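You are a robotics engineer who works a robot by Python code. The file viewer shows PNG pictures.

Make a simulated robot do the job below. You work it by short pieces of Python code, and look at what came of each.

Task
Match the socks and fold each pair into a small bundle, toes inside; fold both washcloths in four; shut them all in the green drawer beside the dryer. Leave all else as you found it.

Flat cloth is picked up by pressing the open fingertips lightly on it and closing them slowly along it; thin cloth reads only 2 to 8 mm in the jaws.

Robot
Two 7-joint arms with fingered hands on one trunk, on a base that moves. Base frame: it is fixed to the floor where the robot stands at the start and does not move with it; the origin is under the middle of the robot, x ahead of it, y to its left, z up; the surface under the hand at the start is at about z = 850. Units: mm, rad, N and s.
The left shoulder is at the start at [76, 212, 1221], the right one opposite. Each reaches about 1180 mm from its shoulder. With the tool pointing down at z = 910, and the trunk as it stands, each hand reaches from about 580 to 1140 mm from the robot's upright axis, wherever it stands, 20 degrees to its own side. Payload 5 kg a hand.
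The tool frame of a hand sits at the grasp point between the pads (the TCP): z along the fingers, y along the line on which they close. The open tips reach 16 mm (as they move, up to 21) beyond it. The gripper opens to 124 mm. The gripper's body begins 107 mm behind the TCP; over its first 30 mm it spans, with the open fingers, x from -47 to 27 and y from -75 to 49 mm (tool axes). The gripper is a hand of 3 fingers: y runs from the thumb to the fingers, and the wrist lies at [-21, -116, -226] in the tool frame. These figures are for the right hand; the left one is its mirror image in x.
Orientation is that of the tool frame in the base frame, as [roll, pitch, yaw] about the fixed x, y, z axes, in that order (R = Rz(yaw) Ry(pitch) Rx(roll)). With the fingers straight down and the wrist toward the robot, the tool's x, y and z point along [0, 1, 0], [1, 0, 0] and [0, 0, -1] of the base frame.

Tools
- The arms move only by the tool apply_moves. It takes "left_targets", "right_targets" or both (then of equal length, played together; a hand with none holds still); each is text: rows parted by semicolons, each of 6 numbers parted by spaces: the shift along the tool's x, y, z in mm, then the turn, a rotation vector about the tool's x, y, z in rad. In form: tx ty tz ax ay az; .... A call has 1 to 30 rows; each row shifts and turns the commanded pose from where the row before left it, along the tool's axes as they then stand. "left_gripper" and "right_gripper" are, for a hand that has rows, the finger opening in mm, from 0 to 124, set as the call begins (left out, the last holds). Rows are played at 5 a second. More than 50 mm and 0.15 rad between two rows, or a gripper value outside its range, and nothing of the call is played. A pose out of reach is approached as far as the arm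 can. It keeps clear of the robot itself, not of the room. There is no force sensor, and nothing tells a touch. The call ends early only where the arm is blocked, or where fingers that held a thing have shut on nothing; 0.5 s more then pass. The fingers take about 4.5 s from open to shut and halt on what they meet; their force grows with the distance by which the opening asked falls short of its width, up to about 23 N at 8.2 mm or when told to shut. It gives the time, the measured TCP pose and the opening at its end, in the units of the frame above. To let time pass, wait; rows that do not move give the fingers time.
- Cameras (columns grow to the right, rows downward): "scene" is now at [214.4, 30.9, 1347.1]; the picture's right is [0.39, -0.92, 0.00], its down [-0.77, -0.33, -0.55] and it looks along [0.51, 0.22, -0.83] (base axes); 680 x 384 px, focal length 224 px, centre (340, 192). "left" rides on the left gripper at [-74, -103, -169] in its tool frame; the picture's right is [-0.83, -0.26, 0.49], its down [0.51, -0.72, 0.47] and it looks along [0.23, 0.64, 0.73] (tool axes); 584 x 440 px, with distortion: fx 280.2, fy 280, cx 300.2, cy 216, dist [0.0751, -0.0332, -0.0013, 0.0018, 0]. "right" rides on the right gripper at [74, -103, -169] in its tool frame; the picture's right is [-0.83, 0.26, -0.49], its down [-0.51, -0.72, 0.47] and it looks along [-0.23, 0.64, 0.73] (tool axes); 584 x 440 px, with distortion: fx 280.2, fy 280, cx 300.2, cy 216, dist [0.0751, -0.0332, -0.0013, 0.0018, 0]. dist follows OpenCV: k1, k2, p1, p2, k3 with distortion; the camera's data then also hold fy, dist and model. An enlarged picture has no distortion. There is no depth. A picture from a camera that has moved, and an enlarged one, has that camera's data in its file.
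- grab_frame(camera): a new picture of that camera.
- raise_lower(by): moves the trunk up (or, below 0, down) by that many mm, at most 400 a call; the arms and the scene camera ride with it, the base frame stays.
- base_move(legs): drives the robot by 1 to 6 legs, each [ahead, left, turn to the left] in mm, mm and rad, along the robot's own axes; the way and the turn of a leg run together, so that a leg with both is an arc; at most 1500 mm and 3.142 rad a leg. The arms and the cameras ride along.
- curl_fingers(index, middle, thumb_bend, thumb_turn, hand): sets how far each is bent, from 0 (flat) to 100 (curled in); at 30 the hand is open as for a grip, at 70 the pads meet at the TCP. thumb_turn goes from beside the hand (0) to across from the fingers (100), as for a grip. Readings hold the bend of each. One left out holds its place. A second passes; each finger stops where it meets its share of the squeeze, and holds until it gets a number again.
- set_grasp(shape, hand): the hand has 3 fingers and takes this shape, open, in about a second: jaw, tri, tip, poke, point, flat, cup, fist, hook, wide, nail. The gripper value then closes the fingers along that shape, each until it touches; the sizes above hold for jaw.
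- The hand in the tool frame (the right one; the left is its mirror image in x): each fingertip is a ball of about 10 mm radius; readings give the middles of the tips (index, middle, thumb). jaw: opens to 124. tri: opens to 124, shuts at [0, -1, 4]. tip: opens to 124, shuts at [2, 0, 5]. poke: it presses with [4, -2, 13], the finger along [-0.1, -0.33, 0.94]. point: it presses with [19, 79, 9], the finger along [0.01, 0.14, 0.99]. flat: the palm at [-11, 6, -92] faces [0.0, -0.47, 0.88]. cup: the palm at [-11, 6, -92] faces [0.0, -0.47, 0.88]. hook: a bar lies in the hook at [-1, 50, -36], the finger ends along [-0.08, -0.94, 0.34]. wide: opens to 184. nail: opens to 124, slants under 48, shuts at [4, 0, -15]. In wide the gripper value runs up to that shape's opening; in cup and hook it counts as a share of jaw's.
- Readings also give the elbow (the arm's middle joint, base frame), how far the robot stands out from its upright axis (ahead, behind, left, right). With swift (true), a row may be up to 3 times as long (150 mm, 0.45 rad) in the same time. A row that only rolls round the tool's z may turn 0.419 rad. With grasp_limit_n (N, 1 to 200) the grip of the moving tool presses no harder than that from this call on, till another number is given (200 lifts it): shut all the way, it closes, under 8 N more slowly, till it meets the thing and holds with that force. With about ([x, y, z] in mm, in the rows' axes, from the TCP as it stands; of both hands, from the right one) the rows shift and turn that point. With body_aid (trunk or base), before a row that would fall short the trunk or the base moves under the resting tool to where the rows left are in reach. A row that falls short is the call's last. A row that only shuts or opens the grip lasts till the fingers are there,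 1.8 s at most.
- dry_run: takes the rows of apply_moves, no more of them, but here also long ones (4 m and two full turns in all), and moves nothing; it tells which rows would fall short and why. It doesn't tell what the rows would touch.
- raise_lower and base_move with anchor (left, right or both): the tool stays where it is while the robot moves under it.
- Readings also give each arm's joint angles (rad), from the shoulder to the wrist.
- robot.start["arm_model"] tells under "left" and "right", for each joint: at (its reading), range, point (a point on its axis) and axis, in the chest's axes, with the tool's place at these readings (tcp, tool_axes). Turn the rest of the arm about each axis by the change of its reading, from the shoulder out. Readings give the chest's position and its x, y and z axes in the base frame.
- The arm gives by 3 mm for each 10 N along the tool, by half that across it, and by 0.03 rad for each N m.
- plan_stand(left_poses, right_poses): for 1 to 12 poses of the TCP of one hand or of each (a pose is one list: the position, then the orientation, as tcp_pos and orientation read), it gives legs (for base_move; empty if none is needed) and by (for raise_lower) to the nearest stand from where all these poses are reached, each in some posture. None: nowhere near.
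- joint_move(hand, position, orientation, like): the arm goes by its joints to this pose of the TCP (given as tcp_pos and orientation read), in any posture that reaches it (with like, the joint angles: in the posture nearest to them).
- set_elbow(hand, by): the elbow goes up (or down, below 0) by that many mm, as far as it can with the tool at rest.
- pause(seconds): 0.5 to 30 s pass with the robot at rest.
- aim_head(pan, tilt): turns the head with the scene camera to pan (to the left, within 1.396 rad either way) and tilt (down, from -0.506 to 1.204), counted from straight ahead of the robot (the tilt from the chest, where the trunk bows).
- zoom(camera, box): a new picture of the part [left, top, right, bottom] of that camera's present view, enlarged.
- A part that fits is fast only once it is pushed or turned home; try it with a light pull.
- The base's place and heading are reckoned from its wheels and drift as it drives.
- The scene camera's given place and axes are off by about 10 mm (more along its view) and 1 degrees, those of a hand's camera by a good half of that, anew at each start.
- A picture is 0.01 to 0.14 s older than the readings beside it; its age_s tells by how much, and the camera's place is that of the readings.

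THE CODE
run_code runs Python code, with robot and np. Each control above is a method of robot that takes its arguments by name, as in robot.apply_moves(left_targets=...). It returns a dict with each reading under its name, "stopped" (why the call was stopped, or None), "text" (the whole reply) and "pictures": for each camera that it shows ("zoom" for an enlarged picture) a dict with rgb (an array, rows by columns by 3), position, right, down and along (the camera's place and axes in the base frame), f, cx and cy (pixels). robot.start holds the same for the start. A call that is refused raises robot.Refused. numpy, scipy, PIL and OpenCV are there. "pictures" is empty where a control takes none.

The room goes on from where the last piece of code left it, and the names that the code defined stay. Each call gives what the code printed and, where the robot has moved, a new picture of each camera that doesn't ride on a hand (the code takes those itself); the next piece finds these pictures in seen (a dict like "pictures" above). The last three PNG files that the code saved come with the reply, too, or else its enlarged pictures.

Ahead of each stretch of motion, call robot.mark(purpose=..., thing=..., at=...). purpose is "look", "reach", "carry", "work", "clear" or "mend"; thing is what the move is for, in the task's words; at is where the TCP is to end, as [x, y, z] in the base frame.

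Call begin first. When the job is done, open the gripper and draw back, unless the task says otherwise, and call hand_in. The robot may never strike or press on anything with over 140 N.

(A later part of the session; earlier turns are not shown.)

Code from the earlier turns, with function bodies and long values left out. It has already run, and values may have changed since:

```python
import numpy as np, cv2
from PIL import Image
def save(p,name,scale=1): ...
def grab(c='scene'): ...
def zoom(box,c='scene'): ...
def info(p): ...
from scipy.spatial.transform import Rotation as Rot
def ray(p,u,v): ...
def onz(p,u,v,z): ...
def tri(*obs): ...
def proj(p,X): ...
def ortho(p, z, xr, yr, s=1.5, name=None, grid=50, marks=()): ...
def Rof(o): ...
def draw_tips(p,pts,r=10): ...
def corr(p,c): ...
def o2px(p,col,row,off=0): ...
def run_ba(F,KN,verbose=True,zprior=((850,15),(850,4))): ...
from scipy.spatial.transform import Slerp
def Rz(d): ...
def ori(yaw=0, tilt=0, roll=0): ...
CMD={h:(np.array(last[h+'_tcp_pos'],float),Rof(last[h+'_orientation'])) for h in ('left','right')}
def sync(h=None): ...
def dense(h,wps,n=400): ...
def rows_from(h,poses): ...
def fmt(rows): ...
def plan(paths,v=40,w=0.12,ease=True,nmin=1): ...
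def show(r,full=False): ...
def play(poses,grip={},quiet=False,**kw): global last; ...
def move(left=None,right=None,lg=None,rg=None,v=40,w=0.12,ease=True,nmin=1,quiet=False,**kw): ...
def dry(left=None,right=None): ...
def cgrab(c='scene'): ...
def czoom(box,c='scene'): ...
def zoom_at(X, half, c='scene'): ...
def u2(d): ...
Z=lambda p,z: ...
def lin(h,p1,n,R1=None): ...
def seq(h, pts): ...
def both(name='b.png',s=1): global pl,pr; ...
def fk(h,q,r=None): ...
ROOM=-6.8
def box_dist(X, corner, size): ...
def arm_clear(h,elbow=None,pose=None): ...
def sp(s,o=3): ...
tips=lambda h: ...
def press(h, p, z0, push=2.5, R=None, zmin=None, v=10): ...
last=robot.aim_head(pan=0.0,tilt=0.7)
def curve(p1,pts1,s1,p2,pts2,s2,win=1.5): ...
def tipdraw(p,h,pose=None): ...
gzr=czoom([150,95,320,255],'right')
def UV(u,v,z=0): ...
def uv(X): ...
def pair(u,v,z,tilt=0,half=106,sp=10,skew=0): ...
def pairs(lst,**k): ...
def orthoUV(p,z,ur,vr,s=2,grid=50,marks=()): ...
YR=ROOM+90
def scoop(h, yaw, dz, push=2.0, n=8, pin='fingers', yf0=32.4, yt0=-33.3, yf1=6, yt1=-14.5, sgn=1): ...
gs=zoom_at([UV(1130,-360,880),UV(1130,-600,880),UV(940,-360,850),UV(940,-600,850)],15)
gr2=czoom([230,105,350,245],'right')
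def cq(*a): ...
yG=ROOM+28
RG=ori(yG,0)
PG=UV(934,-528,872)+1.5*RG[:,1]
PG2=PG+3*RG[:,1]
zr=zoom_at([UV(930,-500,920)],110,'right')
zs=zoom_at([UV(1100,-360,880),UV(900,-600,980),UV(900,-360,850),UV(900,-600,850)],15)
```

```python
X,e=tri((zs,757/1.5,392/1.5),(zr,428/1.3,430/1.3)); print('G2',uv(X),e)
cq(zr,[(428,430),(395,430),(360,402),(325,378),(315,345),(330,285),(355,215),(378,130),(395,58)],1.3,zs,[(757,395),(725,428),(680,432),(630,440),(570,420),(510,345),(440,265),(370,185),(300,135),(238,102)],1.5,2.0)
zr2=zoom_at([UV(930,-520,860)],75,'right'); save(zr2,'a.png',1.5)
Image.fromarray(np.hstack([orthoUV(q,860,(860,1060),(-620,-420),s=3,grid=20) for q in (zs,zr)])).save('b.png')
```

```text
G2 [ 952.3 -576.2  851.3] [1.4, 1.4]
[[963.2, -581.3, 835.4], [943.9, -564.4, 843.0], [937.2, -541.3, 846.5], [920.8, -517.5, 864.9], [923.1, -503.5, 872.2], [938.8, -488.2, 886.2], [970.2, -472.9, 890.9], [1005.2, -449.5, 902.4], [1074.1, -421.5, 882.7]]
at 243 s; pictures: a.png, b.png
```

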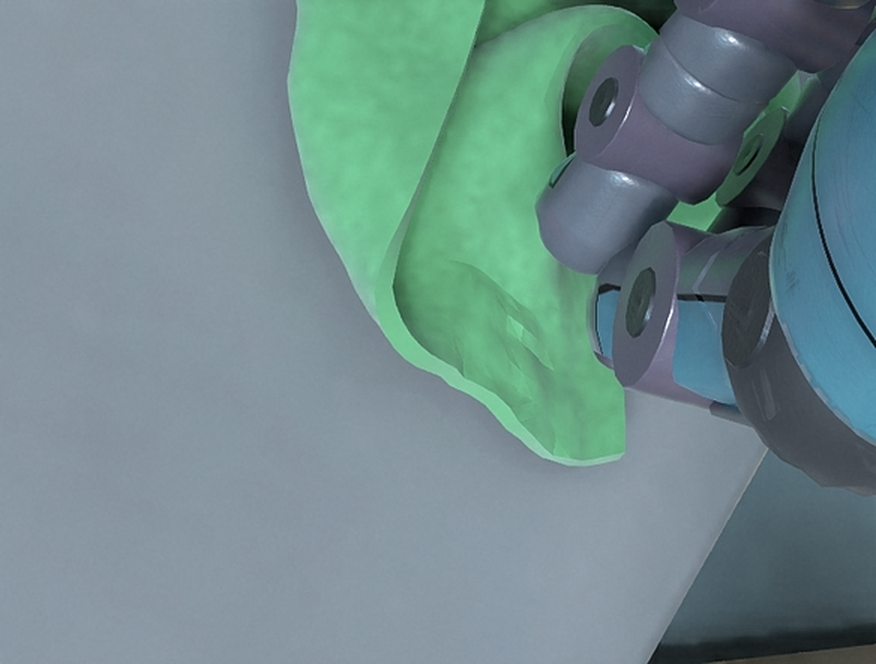

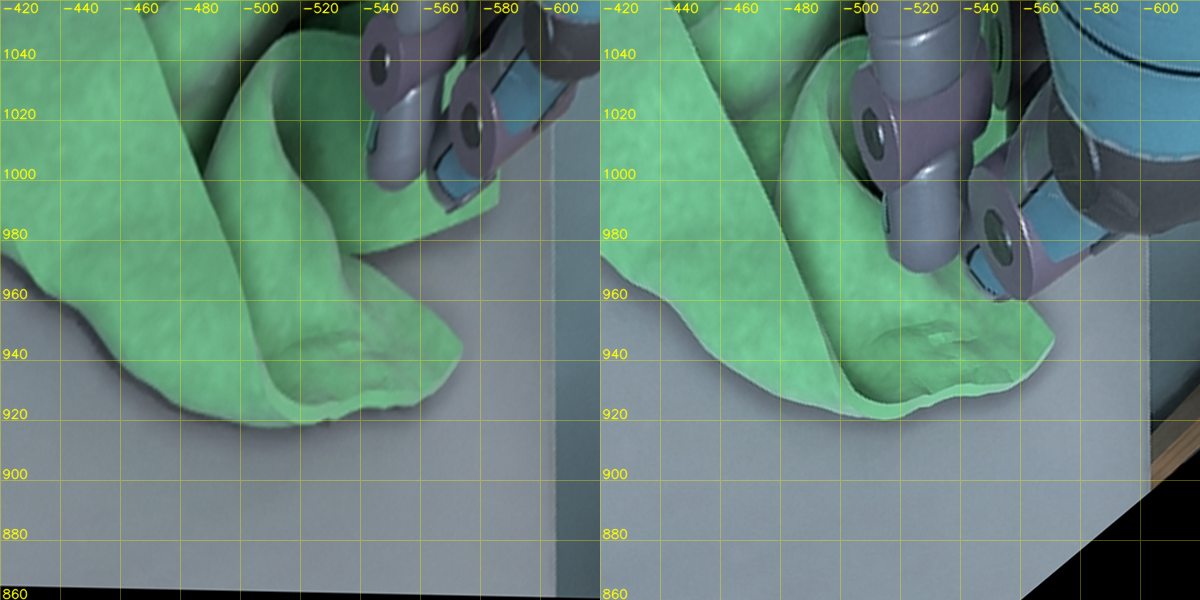

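```python
yG=ROOM+84; RG=ori(yG,0.8); PG=UV(948,-538,872)
robot.mark(purpose='mend',thing='corner of the green washcloth, new pinch',at=PG.tolist())
move(right=[(Z(PG+[-8,0,0],925),ori(yG-12)),(Z(PG,886),RG)],rg=35,v=20,w=0.12,quiet=True)
zm=press('right',PG,871,zmin=864)
zr=zoom_at([PG],60,'right'); save(zr,'a.png',1.3)
play({'right':seq('right',[(Z(PG,zm-2.5),1),(Z(PG+3*RG[:,1],zm-2.5),6),(Z(PG+3*RG[:,1],zm-2.5),1)])},{'right':0})
robot.mark(purpose='work',thing='spread the green washcloth',at=UV(800,-460,1215).tolist())
move(right=[(Z(PG+[-5,3,0],905),None),(UV(915,-520,965),ori(ROOM+62,0))],v=20)
zr=zoom_at([UV(930,-500,920)],110,'right'); save(zr,'b.png',1.3)
zs=zoom_at([UV(1100,-360,880),UV(900,-600,980),UV(900,-360,850),UV(900,-600,850)],15); save(zs,'c.png',1.5)
```

```text
z cmd 871 meas 872.3
t=248.9 stopped=None
 l: [796.8, 97.0, 1040.6] err [-0.2, 0.7, 0.6] [0.001, -0.002, 0.001] open 14.0 tips [[-7.5, 17.5, 5.5], [14.4, 17.5, 5.5], [0.3, -18.0, 3.5]] elb [334.0, 387.1, 1376.1]
 r: [878.4, -642.6, 871.6] err [0.1, 0.9, 1.8] [-0.002, 0.0, -0.002] open 0.0 tips [[9.0, 4.3, 4.8], [-15.0, 1.5, 4.0], [-1.4, -6.5, 3.4]] elb [437.9, -704.0, 1152.1]
  ! right joints allow a turn about the tool's z of: [3.665, -0.175]
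t=251.4 stopped=None
 l: [797.2, 96.9, 1040.8] err [0.2, 0.6, 0.8] [-0.002, -0.002, 0.001] open 14.0 tips [[-7.5, 17.5, 5.5], [14.4, 17.5, 5.5], [0.3, -18.0, 3.5]] elb [333.1, 386.9, 1377.0]
 r: [847.4, -624.2, 965.9] err [0.4, 0.5, 0.9] [-0.002, -0.002, 0.0] open 0.0 tips [[8.0, 3.1, 5.6], [-13.9, 4.4, 5.5], [-2.1, -9.5, 4.3]] elb [361.1, -792.0, 1152.1]
  ! right joints allow a turn about the tool's z of: [3.665, -1.571]
at 252 s; pictures: scene, a.png, b.png, c.png
```

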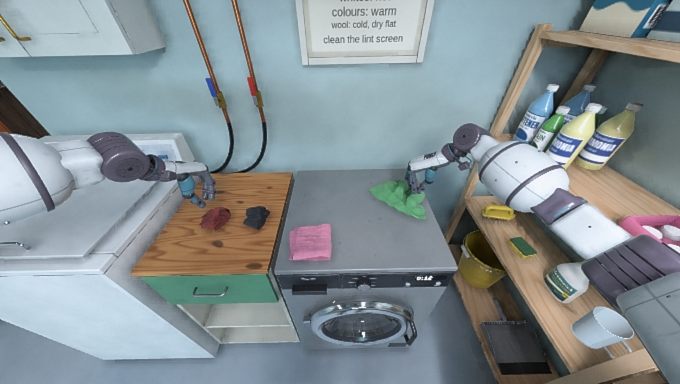

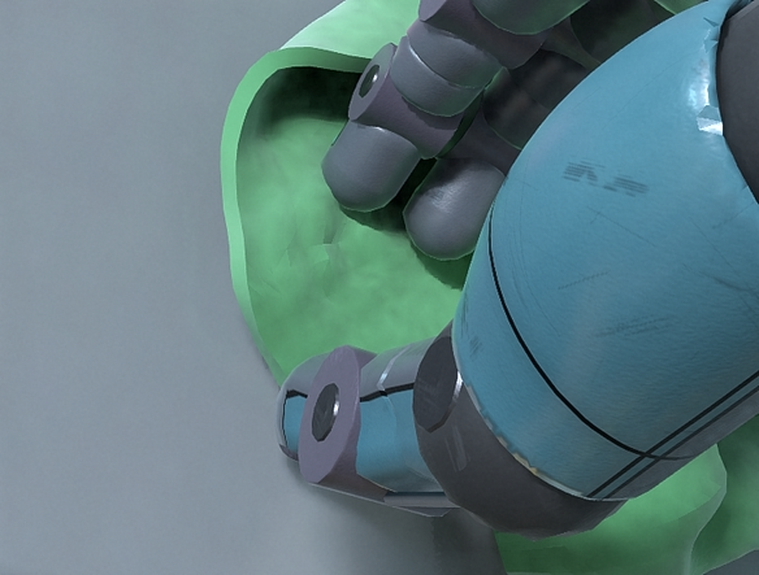

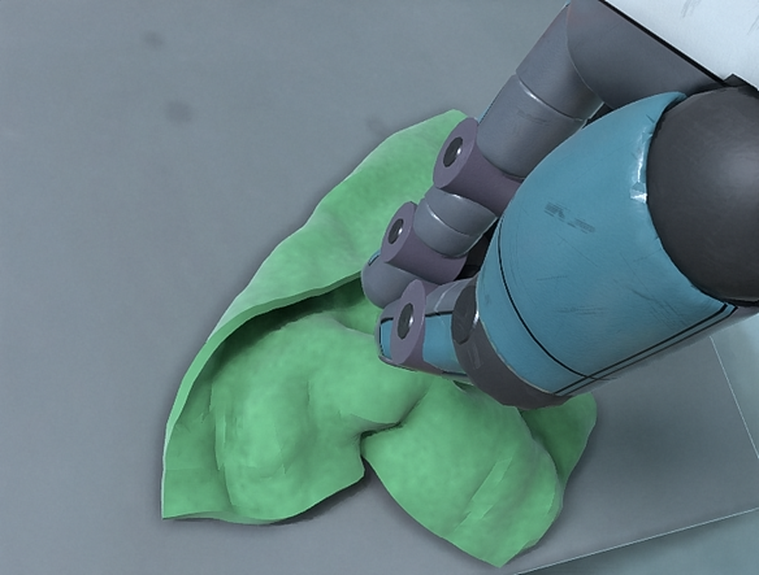

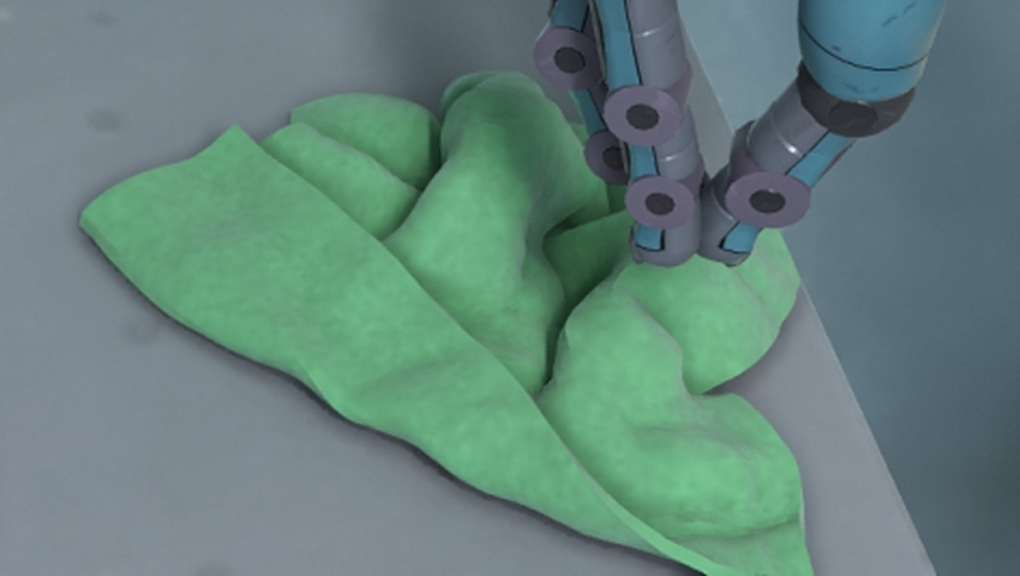

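```python
zs=zoom_at([UV(1000,-440,880),UV(1000,-620,880),UV(850,-440,850),UV(850,-620,850)],10); save(zs,'a.png',1.8)
zr=zoom_at([UV(915,-540,860)],85,'right'); save(zr,'b.png',1.6)
Image.fromarray(np.hstack([orthoUV(q,858,(840,1040),(-630,-430),s=3,grid=20) for q in (zs,zr)])).save('c.png')
```

```text
at 255 s; pictures: a.png, b.png, c.png
```

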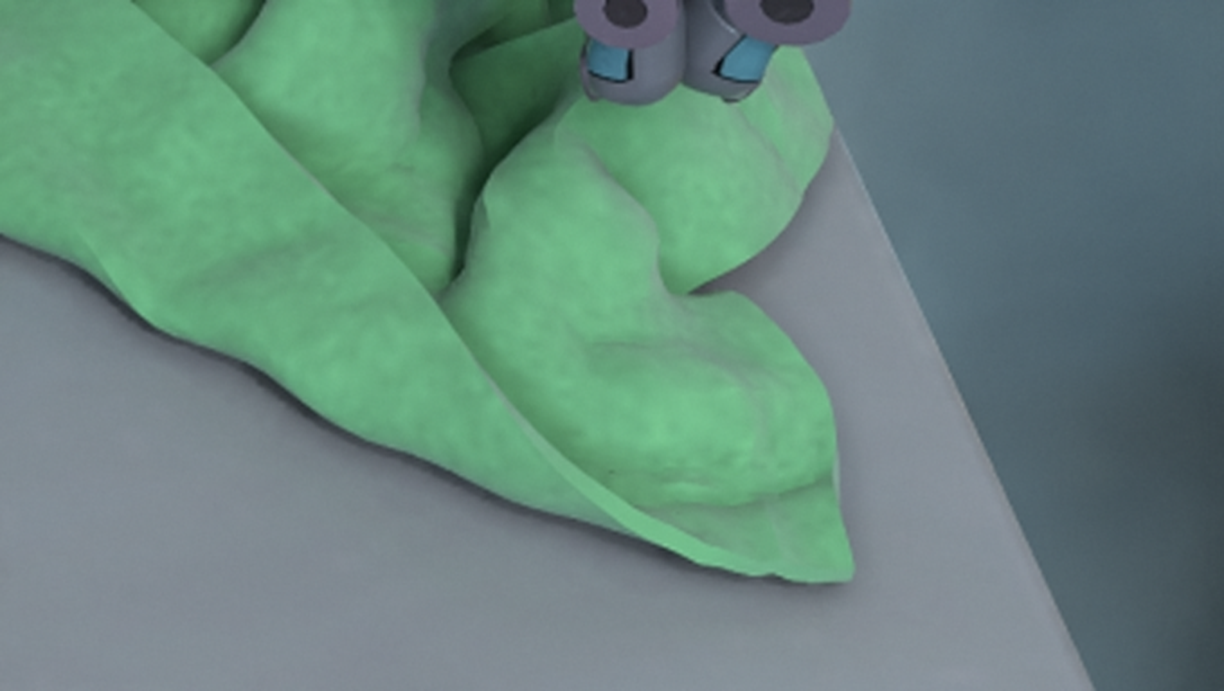

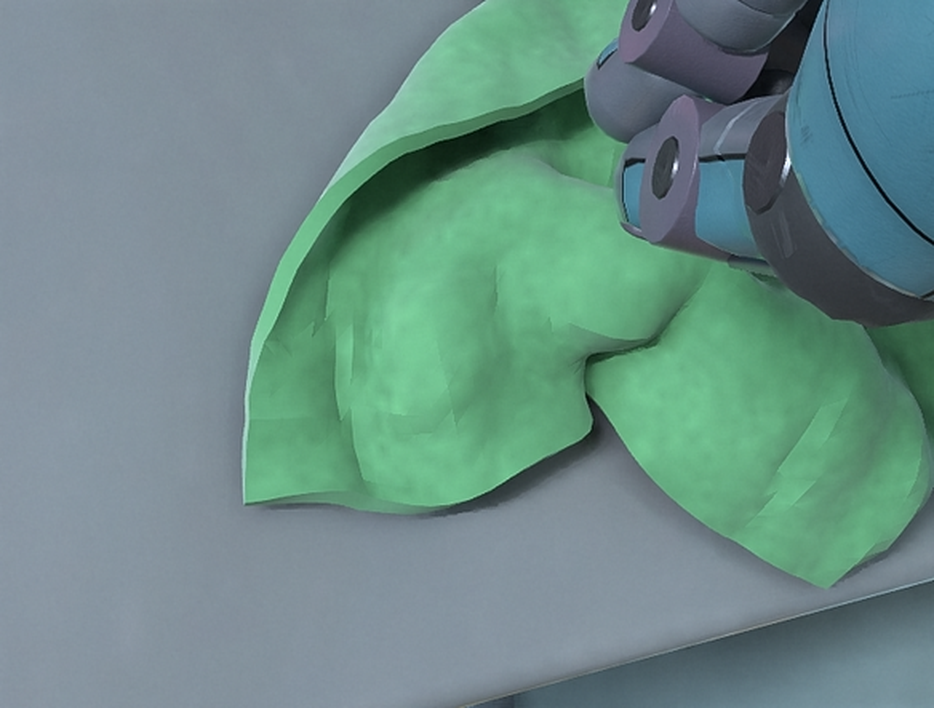

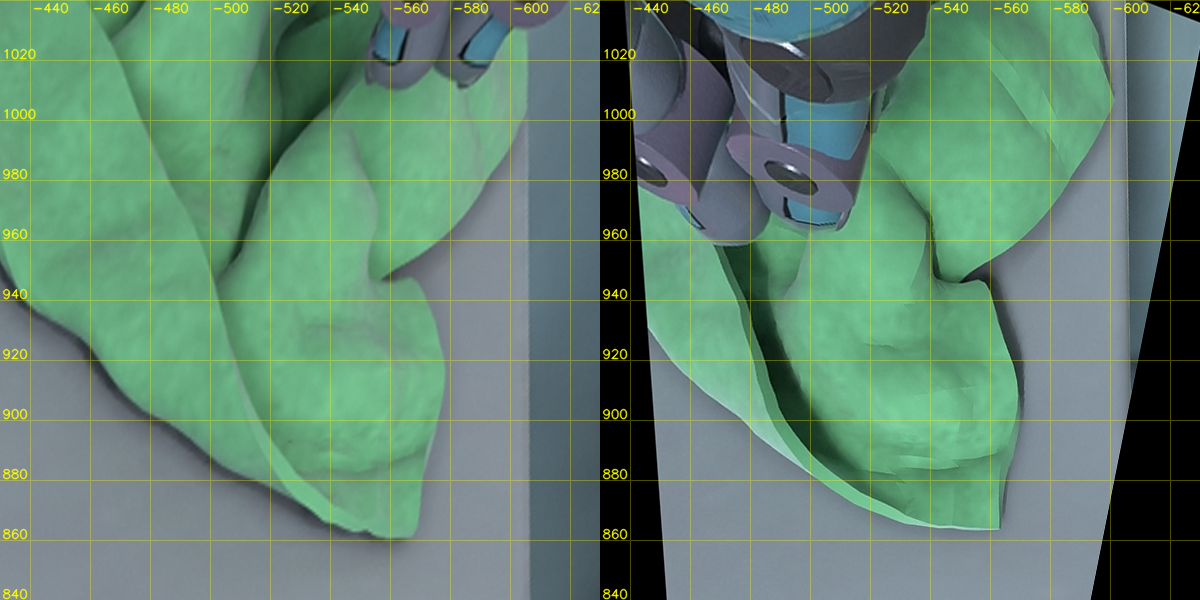

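```python
g=UV(908,-519)
robot.mark(purpose='mend',thing='slide the corner of the green washcloth over the edge',at=UV(808,-602,872).tolist())
move(right=[(Z(g,925),ori(YR-8)),(Z(g,886),ori(YR))],v=20,quiet=True)
zm=press('right',g,871,zmin=864); zz=zm-1.6
move(right=[(UV(808,-602,zz),None)],v=16,quiet=True)
move(right=[(UV(806,-604,900),ori(YR-3,4))],v=16,quiet=True)
if last['stopped']: sync('right')
move(right=[(UV(780,-635,915),ori(ROOM+68,24)),(UV(755,-660,893),ori(ROOM+52,44))],rg=44,v=18,w=0.1)
print(arm_clear('right'))
zs=zoom_at([UV(950,-500,880),UV(950,-660,880),UV(740,-500,850),UV(740,-680,850)],10); save(zs,'a.png',1.8)
zr=zoom_at([UV(800,-620,855)],95,'right'); save(zr,'b.png',1.6)
```

```text
z cmd 871 meas 872.5
t=263.8 stopped=None
 l: [797.4, 96.9, 1040.8] err [0.4, 0.6, 0.8] [-0.002, -0.002, 0.001] open 14.0 tips [[-7.5, 17.5, 5.5], [14.4, 17.5, 5.5], [0.3, -18.0, 3.5]] elb [332.9, 386.1, 1377.2]
 r: [671.6, -744.4, 894.3] err [0.1, 0.4, 1.3] [-0.004, 0.002, -0.004] open 44.0 tips [[8.1, 31.2, 4.6], [-15.1, 31.8, 4.8], [0.2, -32.7, 3.3]] elb [91.1, -849.0, 1059.9]
  ! right joints allow a turn about the tool's z of: [1.222, -1.92]
{'washer': 1257, 'cab': 817, 'dryer': 216, 'sink': 62, 'shelf': 53}
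at 264 s; pictures: scene, a.png, b.png
```

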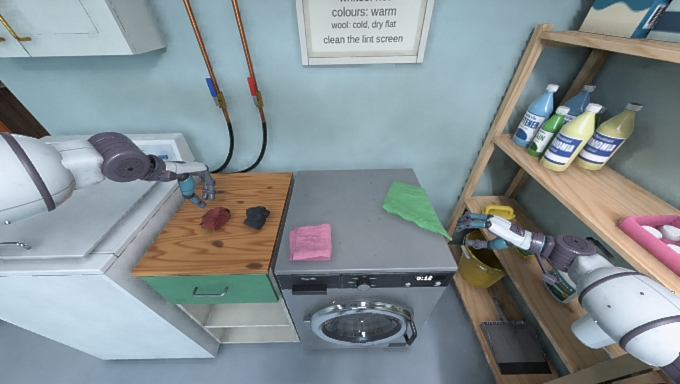

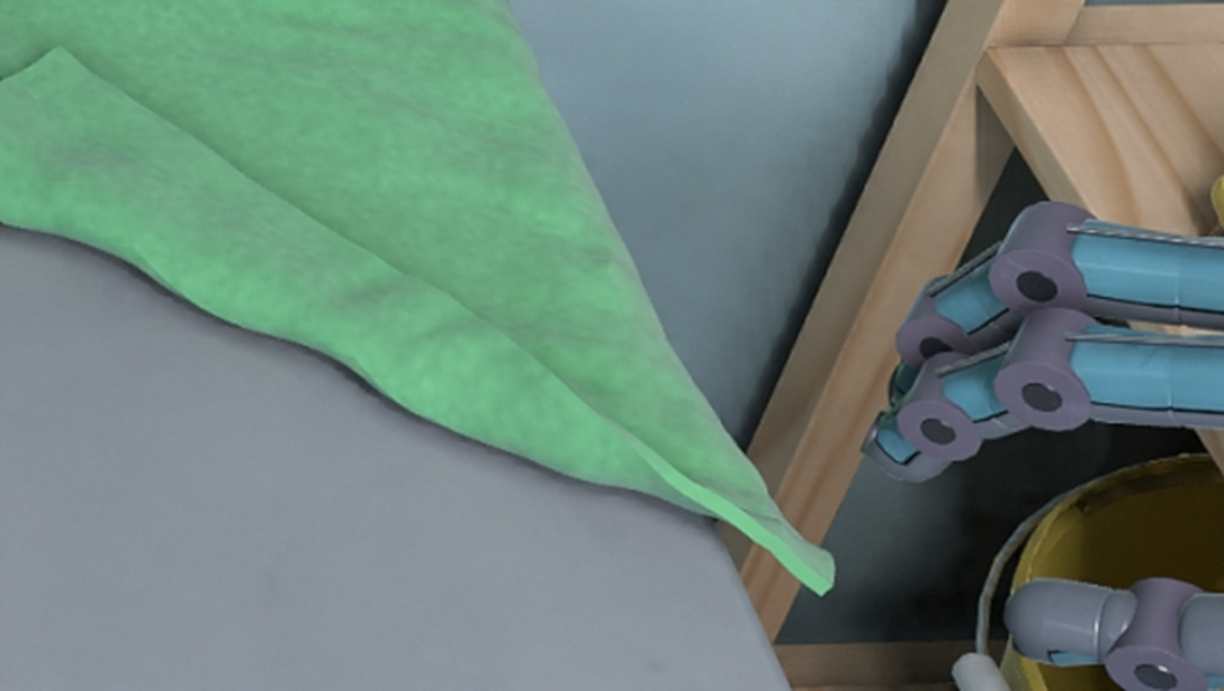

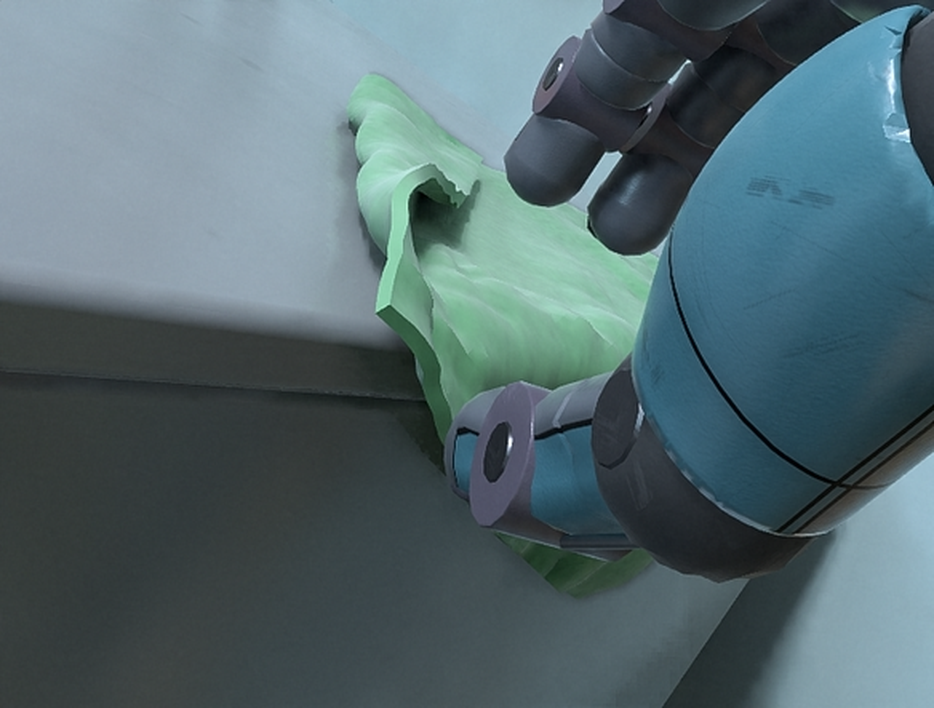

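```python
zs1=zoom_at([UV(950,-500,880),UV(950,-660,880),UV(740,-500,850),UV(740,-680,850)],10); zr1_=zoom_at([UV(800,-620,855)],95,'right')
zw=zoom_at([UV(1130,-380,880),UV(1130,-660,880),UV(740,-380,850),UV(740,-680,850)],10)
save(zs1,'a.png',1.8); save(zr1_,'b.png',1.6); save(zw,'c.png',1.6)
X,e=tri((zs,826/1.8,590/1.8),(zr,381/1.6,311/1.6)); print('G2',uv(X),e)
cq(zr,[(383,308),(393,265),(398,215),(410,178),(440,172)],1.6,zs,[(826,588),(770,540),(710,505),(660,465),(600,415),(520,355)],1.8,2.0);
```

```text
G2 [ 751.9 -623.7  866.1] [0.5, 0.5]
[[754.6, -621.9, 866.3], [762.0, -611.7, 872.5], [775.5, -593.3, 878.1], [787.6, -579.4, 884.4], [820.7, -559.7, 883.4]]
at 264 s; pictures: a.png, b.png, c.png
```

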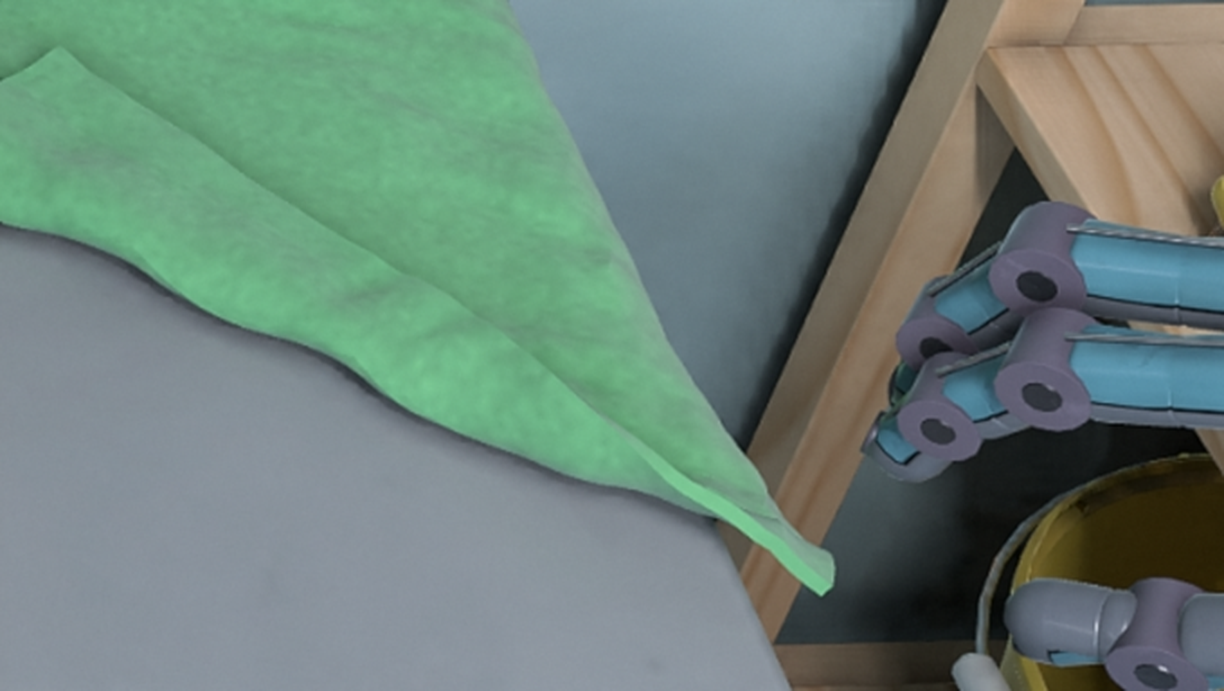

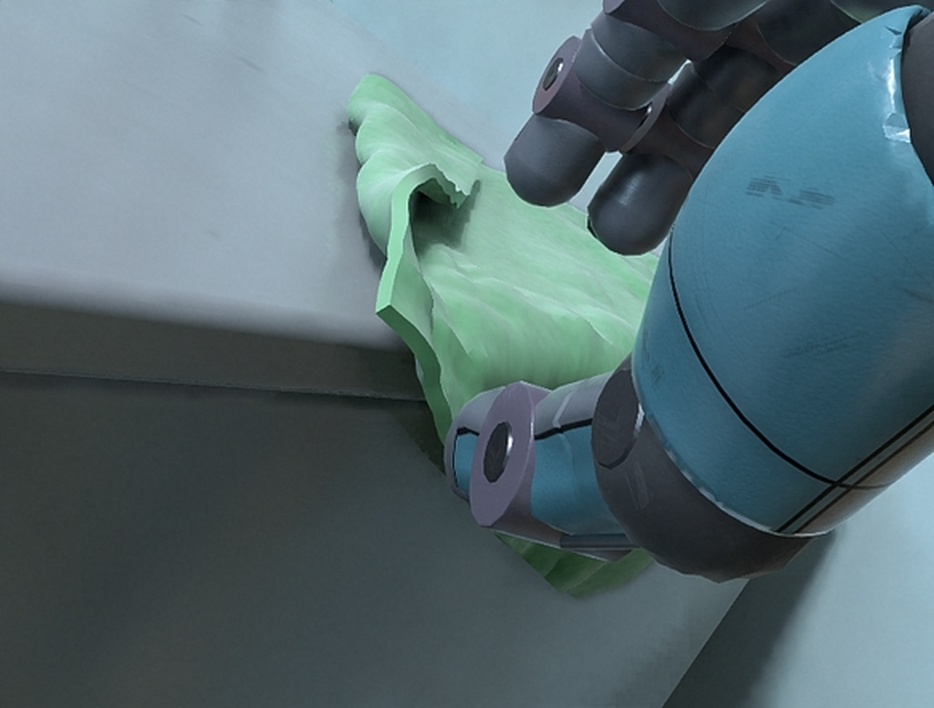

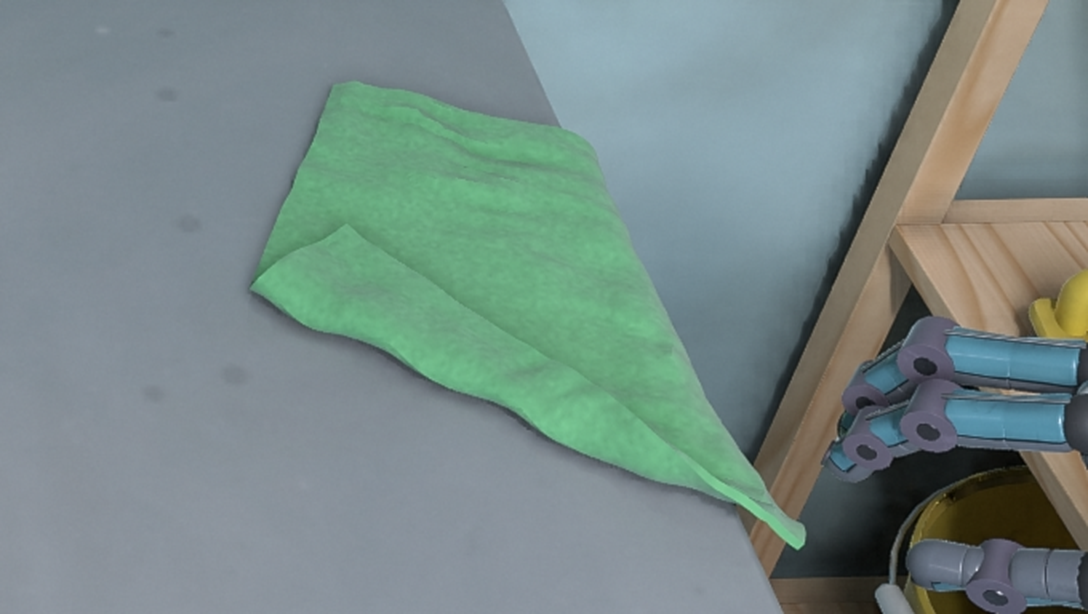

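```python
import inspect
ps=cgrab('scene'); pr=cgrab('right'); pl=cgrab('left')
save(ps,'s.png',2); save(pr,'r.png',2); save(pl,'l.png',2)
```

```text
<lambda> (h)
at 264 s; pictures: s.png, r.png, l.png
```

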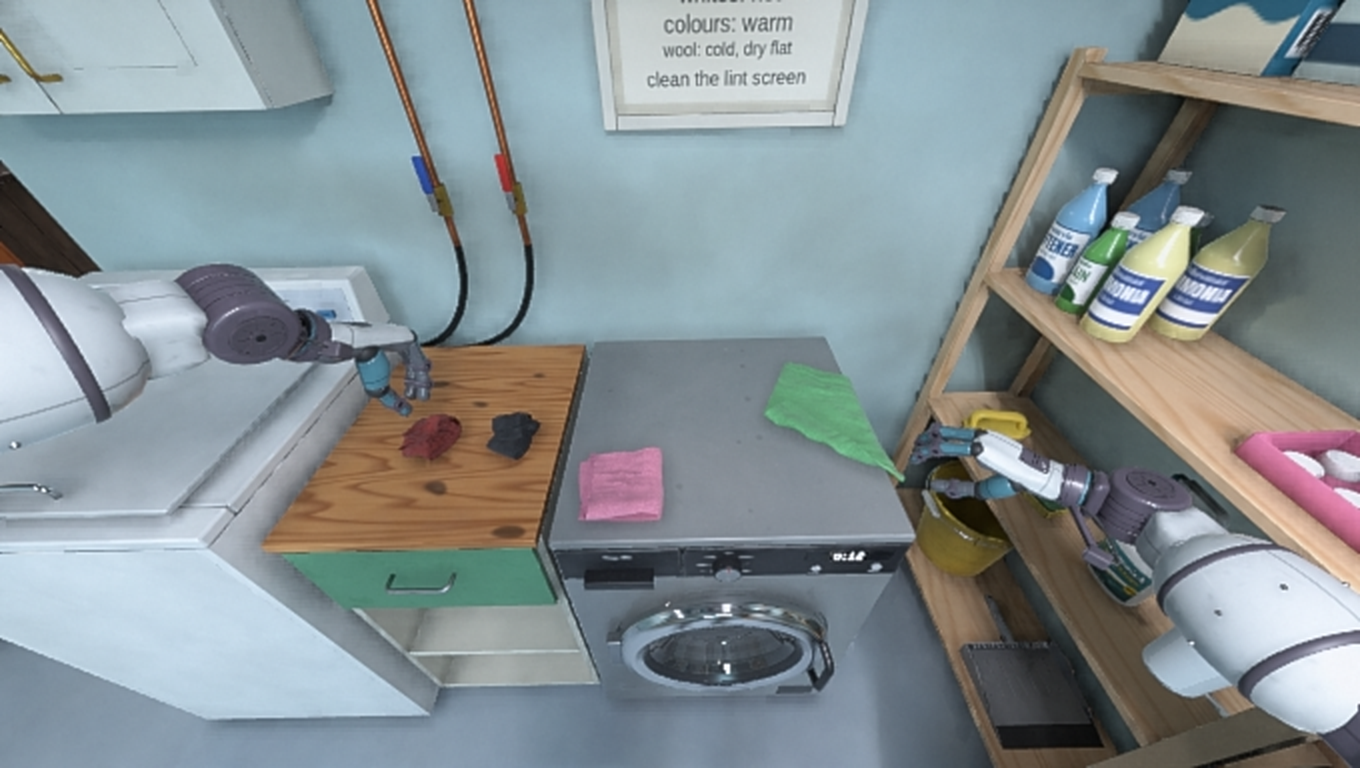

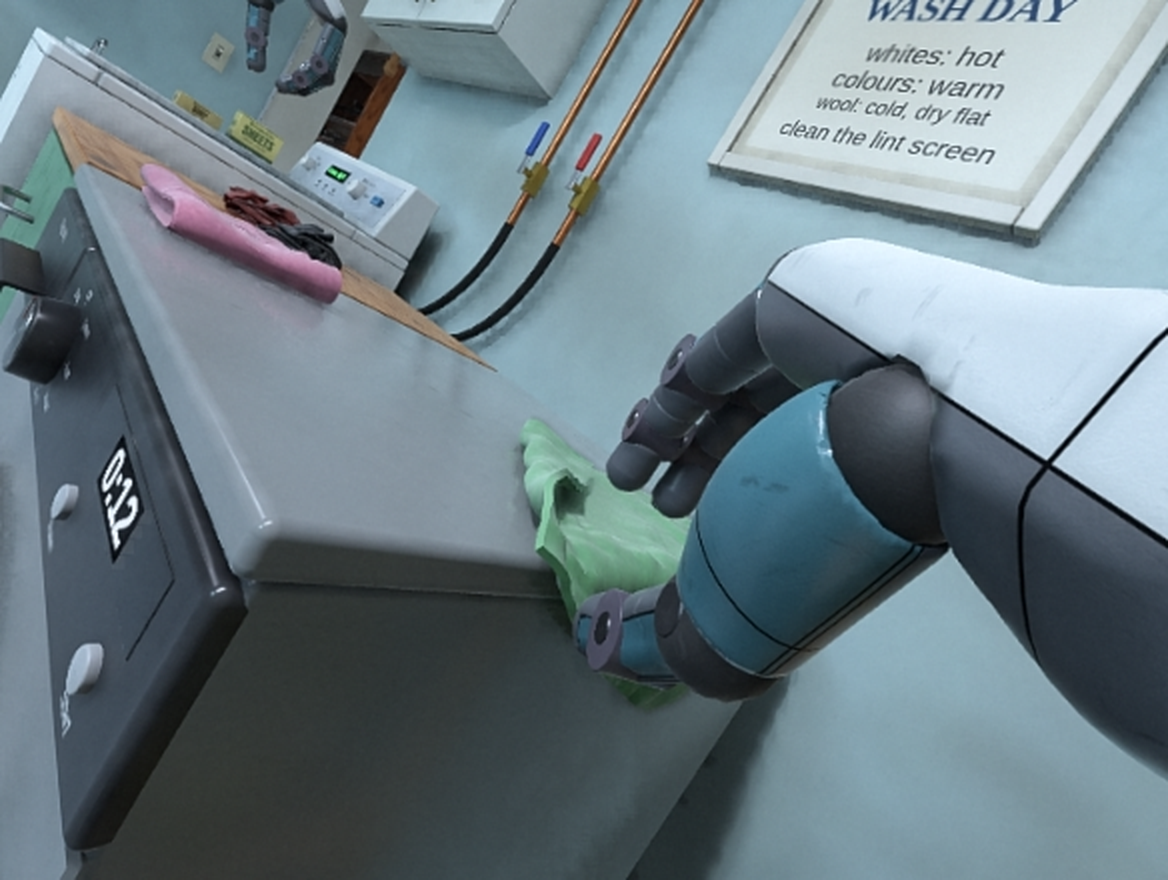

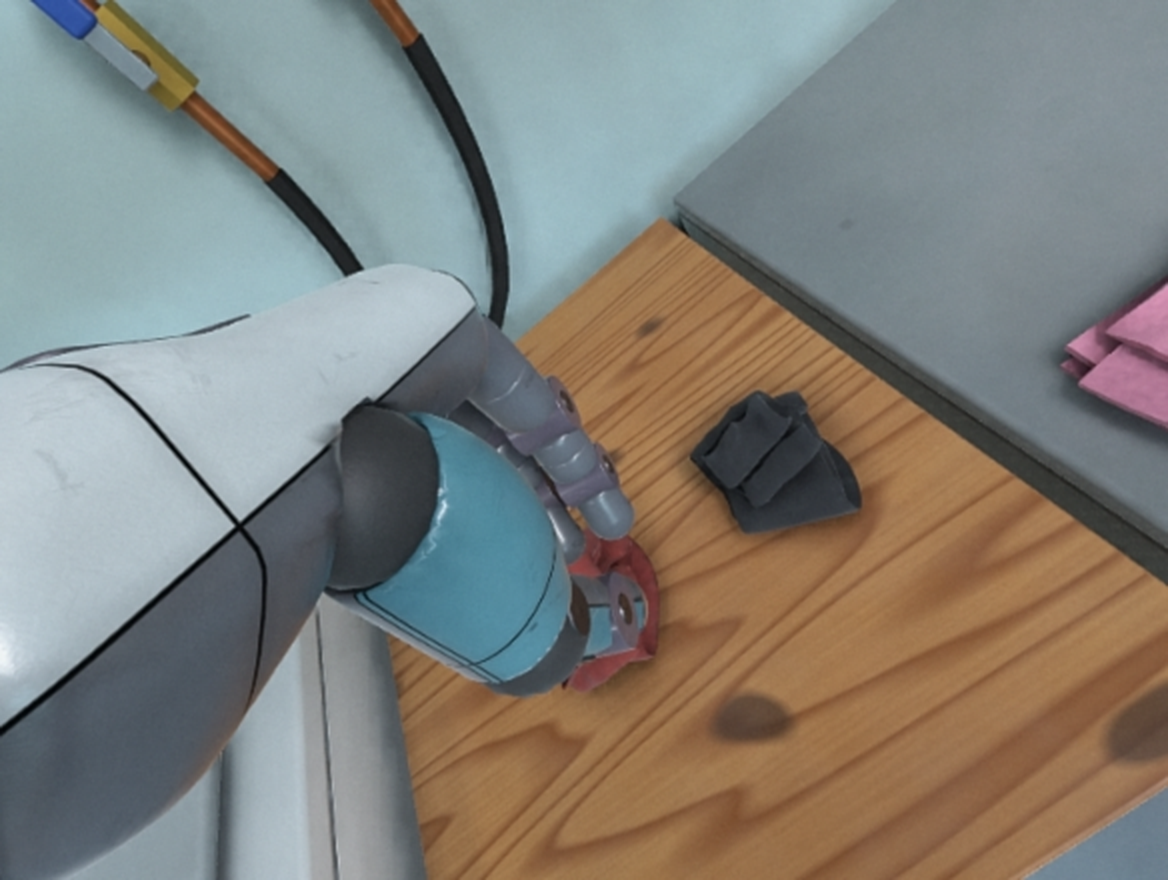

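```python
z1=zoom_at([UV(930,-540,860)],60,'scene') if False else None
zs=czoom([370,165,470,255],'scene'); save(zs,'zs.png',1)
zr=czoom([230,190,380,370],'right'); save(zr,'zr.png',1)
print(zs['rgb'].shape, zr['rgb'].shape)
print(last.keys())
print(CMD)
```

```text
(384, 680, 3) (443, 584, 3)
dict_keys(['stopped', 'text', 'time_s', 'left_tcp_pos', 'left_orientation', 'left_opening', 'left_shape', 'left_bend', 'left_fingertips', 'left_joint angles', 'left_elbow', 'right_tcp_pos', 'right_orientation', 'right_opening', 'right_shape', 'right_bend', 'right_fingertips', 'right_joint angles', 'right_elbow', "right joints allow a turn about the tool's z of", 'trunk travel left (down, up)', 'robot x, y, heading', 'stands out', 'chest position', 'chest axes', 'head pan, tilt', 'pictures'])
{'left': (array([ 797.01 ,   96.308, 1040.   ]), array([[ 0.289,  0.957, -0.   ],
       [ 0.957, -0.289,  0.   ],
       [ 0.   , -0.   , -1.   ]])), 'right': (array([ 671.542, -744.752,  893.   ]), array([[-0.71 ,  0.507,  0.489],
       [ 0.705,  0.51 ,  0.493],
       [ 0.   ,  0.695, -0.719]]))}
at 264 s; pictures: zs.png, zr.png
```

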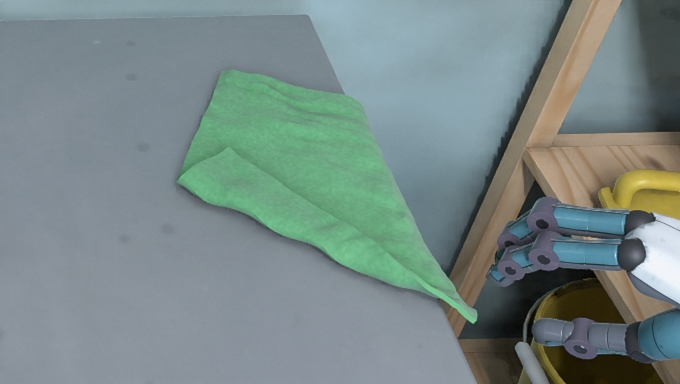

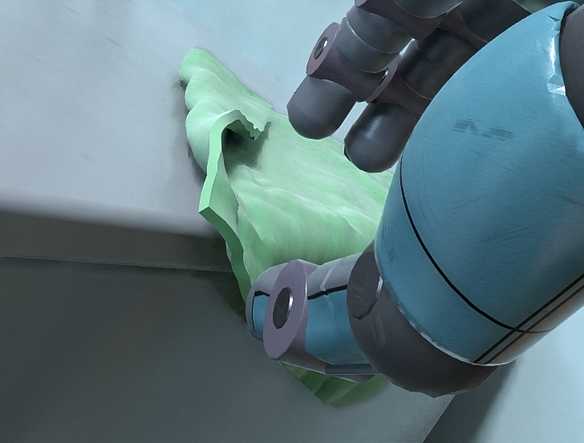

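```python
zs=czoom([425,215,465,250],'scene'); save(zs,'zs.png',1.5)
zr=czoom([245,215,325,325],'right'); save(zr,'zr.png',1.5)
print(zs['rgb'].shape,zr['rgb'].shape)
for roll in (0,25,44):
    R=ori(ROOM-38,0,roll); P=UV(768,-604,868)
    pre=P-R[:,2]*45
    print('roll',roll); dry(right=[(pre,R),(P,R)])
```

```text
(384, 680, 3) (443, 584, 3)
roll 0
every row is in reach
right fingertips at the last pose, as now bent (base frame): [[719.0, -706.0, 864.0], [704.0, -723.0, 864.0], [668.0, -667.0, 866.0]]
roll 25
every row is in reach
right fingertips at the last pose, as now bent (base frame): [[720.0, -705.0, 868.0], [706.0, -721.0, 858.0], [669.0, -666.0, 866.0]]
roll 44
every row is in reach
right fingertips at the last pose, as now bent (base frame): [[720.0, -706.0, 871.0], [709.0, -718.0, 855.0], [669.0, -666.0, 867.0]]
at 264 s; pictures: scene, zs.png, zr.png
```

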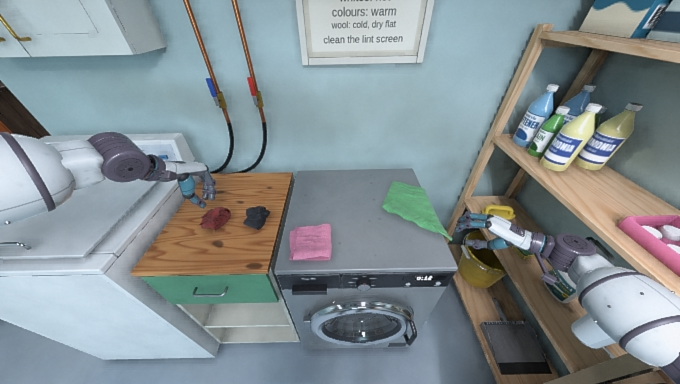

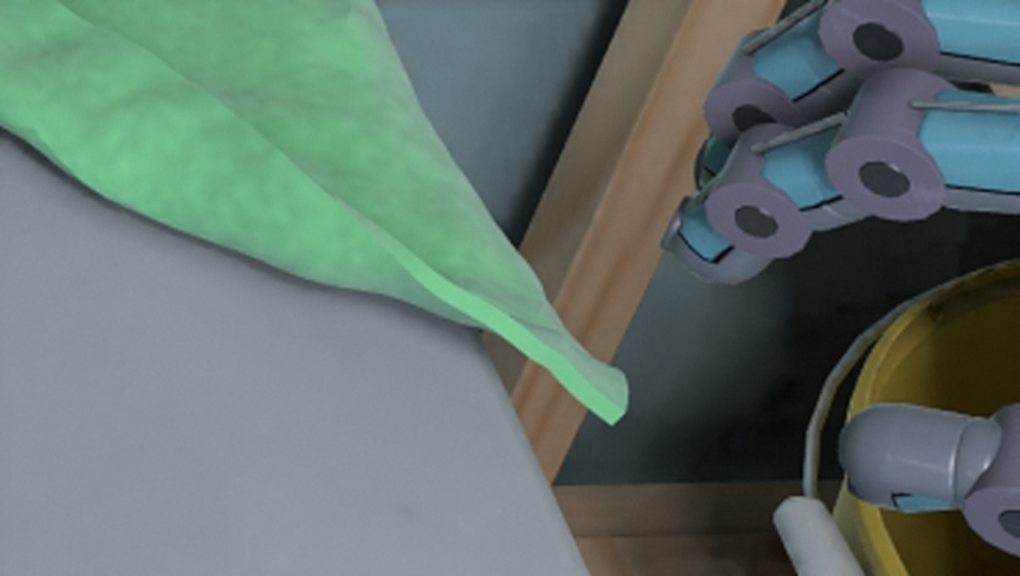

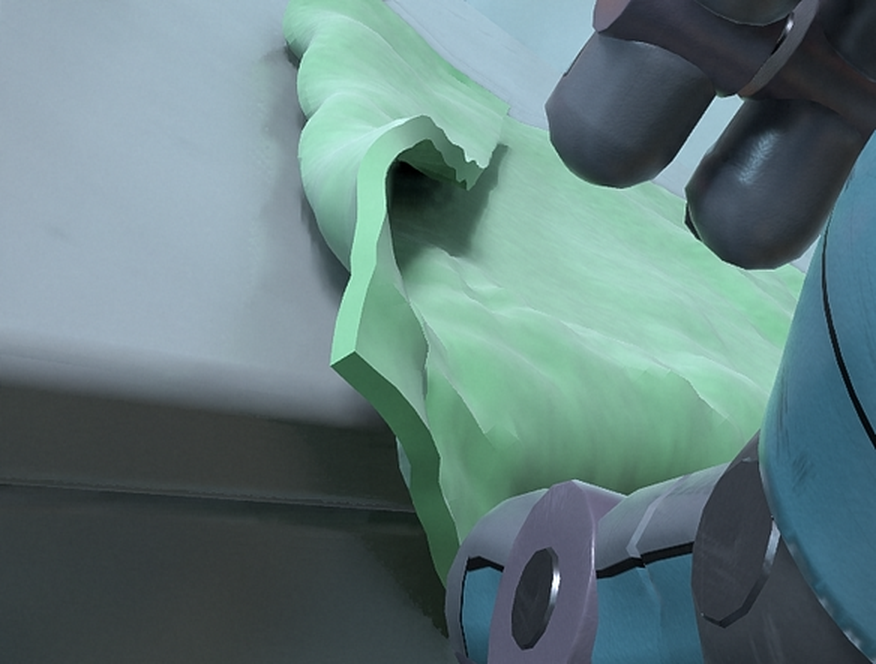

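```python
G2,e=tri((zs,619/1.5,417/1.5),(zr,343/1.5,358/1.5)); print(uv(G2),e)
top=cq(zs,[(619,417),(548,358),(492,322),(443,290),(402,255)],1.5,zr,[(343,358),(360,275),(372,195),(387,150),(420,125)],1.5)
RG=ori(ROOM-37,0,20)
PG=UV(768,-602.5,866)
pre=PG-RG[:,2]*36
mid=(UV(757,-640,908),Slerp([0,1],Rot.from_matrix(np.array([CMD['right'][1],RG])))(0.5).as_matrix())
P=plan({'right':[mid,(pre,RG)]},40,0.14)
T=np.array(last['right_fingertips'],float)
for p_,R_ in P['right']:
    tt=[p_+R_@t for t in T]; print([uv(t).round().tolist() for t in tt], round(min(np.linalg.norm(t-c) for t in tt for c in top)))
```

```text
[ 751.9 -623.7  866.7] [0.6, 0.6]
[[751.9, -623.7, 866.7], [762.8, -610.6, 872.4], [770.9, -600.9, 874.7], [777.8, -592.0, 877.3], [784.2, -584.2, 881.6]]
[[766.0, -634.0, 913.0], [784.0, -649.0, 913.0], [740.0, -675.0, 870.0]] 47
[[770.0, -633.0, 916.0], [786.0, -650.0, 914.0], [738.0, -670.0, 874.0]] 49
[[774.0, -632.0, 919.0], [788.0, -650.0, 916.0], [735.0, -664.0, 879.0]] 46
[[778.0, -632.0, 921.0], [790.0, -651.0, 916.0], [732.0, -658.0, 883.0]] 43
[[781.0, -631.0, 921.0], [790.0, -651.0, 916.0], [730.0, -651.0, 887.0]] 40
[[784.0, -630.0, 921.0], [790.0, -652.0, 914.0], [729.0, -643.0, 890.0]] 38
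[[787.0, -630.0, 919.0], [790.0, -652.0, 911.0], [728.0, -635.0, 892.0]] 37
[[789.0, -629.0, 916.0], [789.0, -651.0, 908.0], [728.0, -627.0, 894.0]] 37
[[790.0, -628.0, 913.0], [787.0, -650.0, 905.0], [729.0, -619.0, 896.0]] 37
[[791.0, -627.0, 910.0], [785.0, -648.0, 901.0], [730.0, -610.0, 897.0]] 40
[[791.0, -626.0, 905.0], [782.0, -645.0, 896.0], [732.0, -602.0, 897.0]] 40
[[791.0, -625.0, 901.0], [780.0, -643.0, 892.0], [734.0, -595.0, 897.0]] 41
[[791.0, -624.0, 898.0], [778.0, -642.0, 890.0], [735.0, -592.0, 897.0]] 39
at 264 s; pictures: none, as the robot has not moved
```

```python
robot.mark(purpose='reach',thing='green washcloth corner',at=PG.tolist())
r=play(P); print(arm_clear('right'))
zs=zoom_at([UV(768,-603,875)],55,'scene'); save(zs,'zs.png',1.5)
zr=zoom_at([UV(768,-603,875)],50,'right'); save(zr,'zr.png',1.5)
```

```text
t=268.4 stopped=stopped in row 12 (right hand): the arm was blocked; the commanded pose is now the measured one
 l: [796.7, 96.8, 1041.2] err [-0.3, 0.5, 1.2] [-0.002, 0.0, -0.001] open 14.0 tips [[-7.5, 17.5, 5.5], [14.4, 17.5, 5.5], [0.3, -18.0, 3.5]] elb [333.2, 386.0, 1378.1]
 r: [678.2, -712.1, 906.6] err [-4.5, -14.0, 6.8] [-0.064, 0.063, -0.287] open 44.0 tips [[8.1, 31.2, 4.6], [-15.1, 31.8, 4.8], [0.2, -32.7, 3.3]] elb [78.1, -729.8, 945.0]
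  ! right joints allow a turn about the tool's z of: [1.396, -3.665]
  ! stopped in row 12 (right hand): the arm was blocked; the commanded pose is now the measured one
{'washer': 1043, 'cab': 619, 'dryer': 190, 'sink': -15, 'shelf': 236}
at 268 s; pictures: scene, zs.png, zr.png
```

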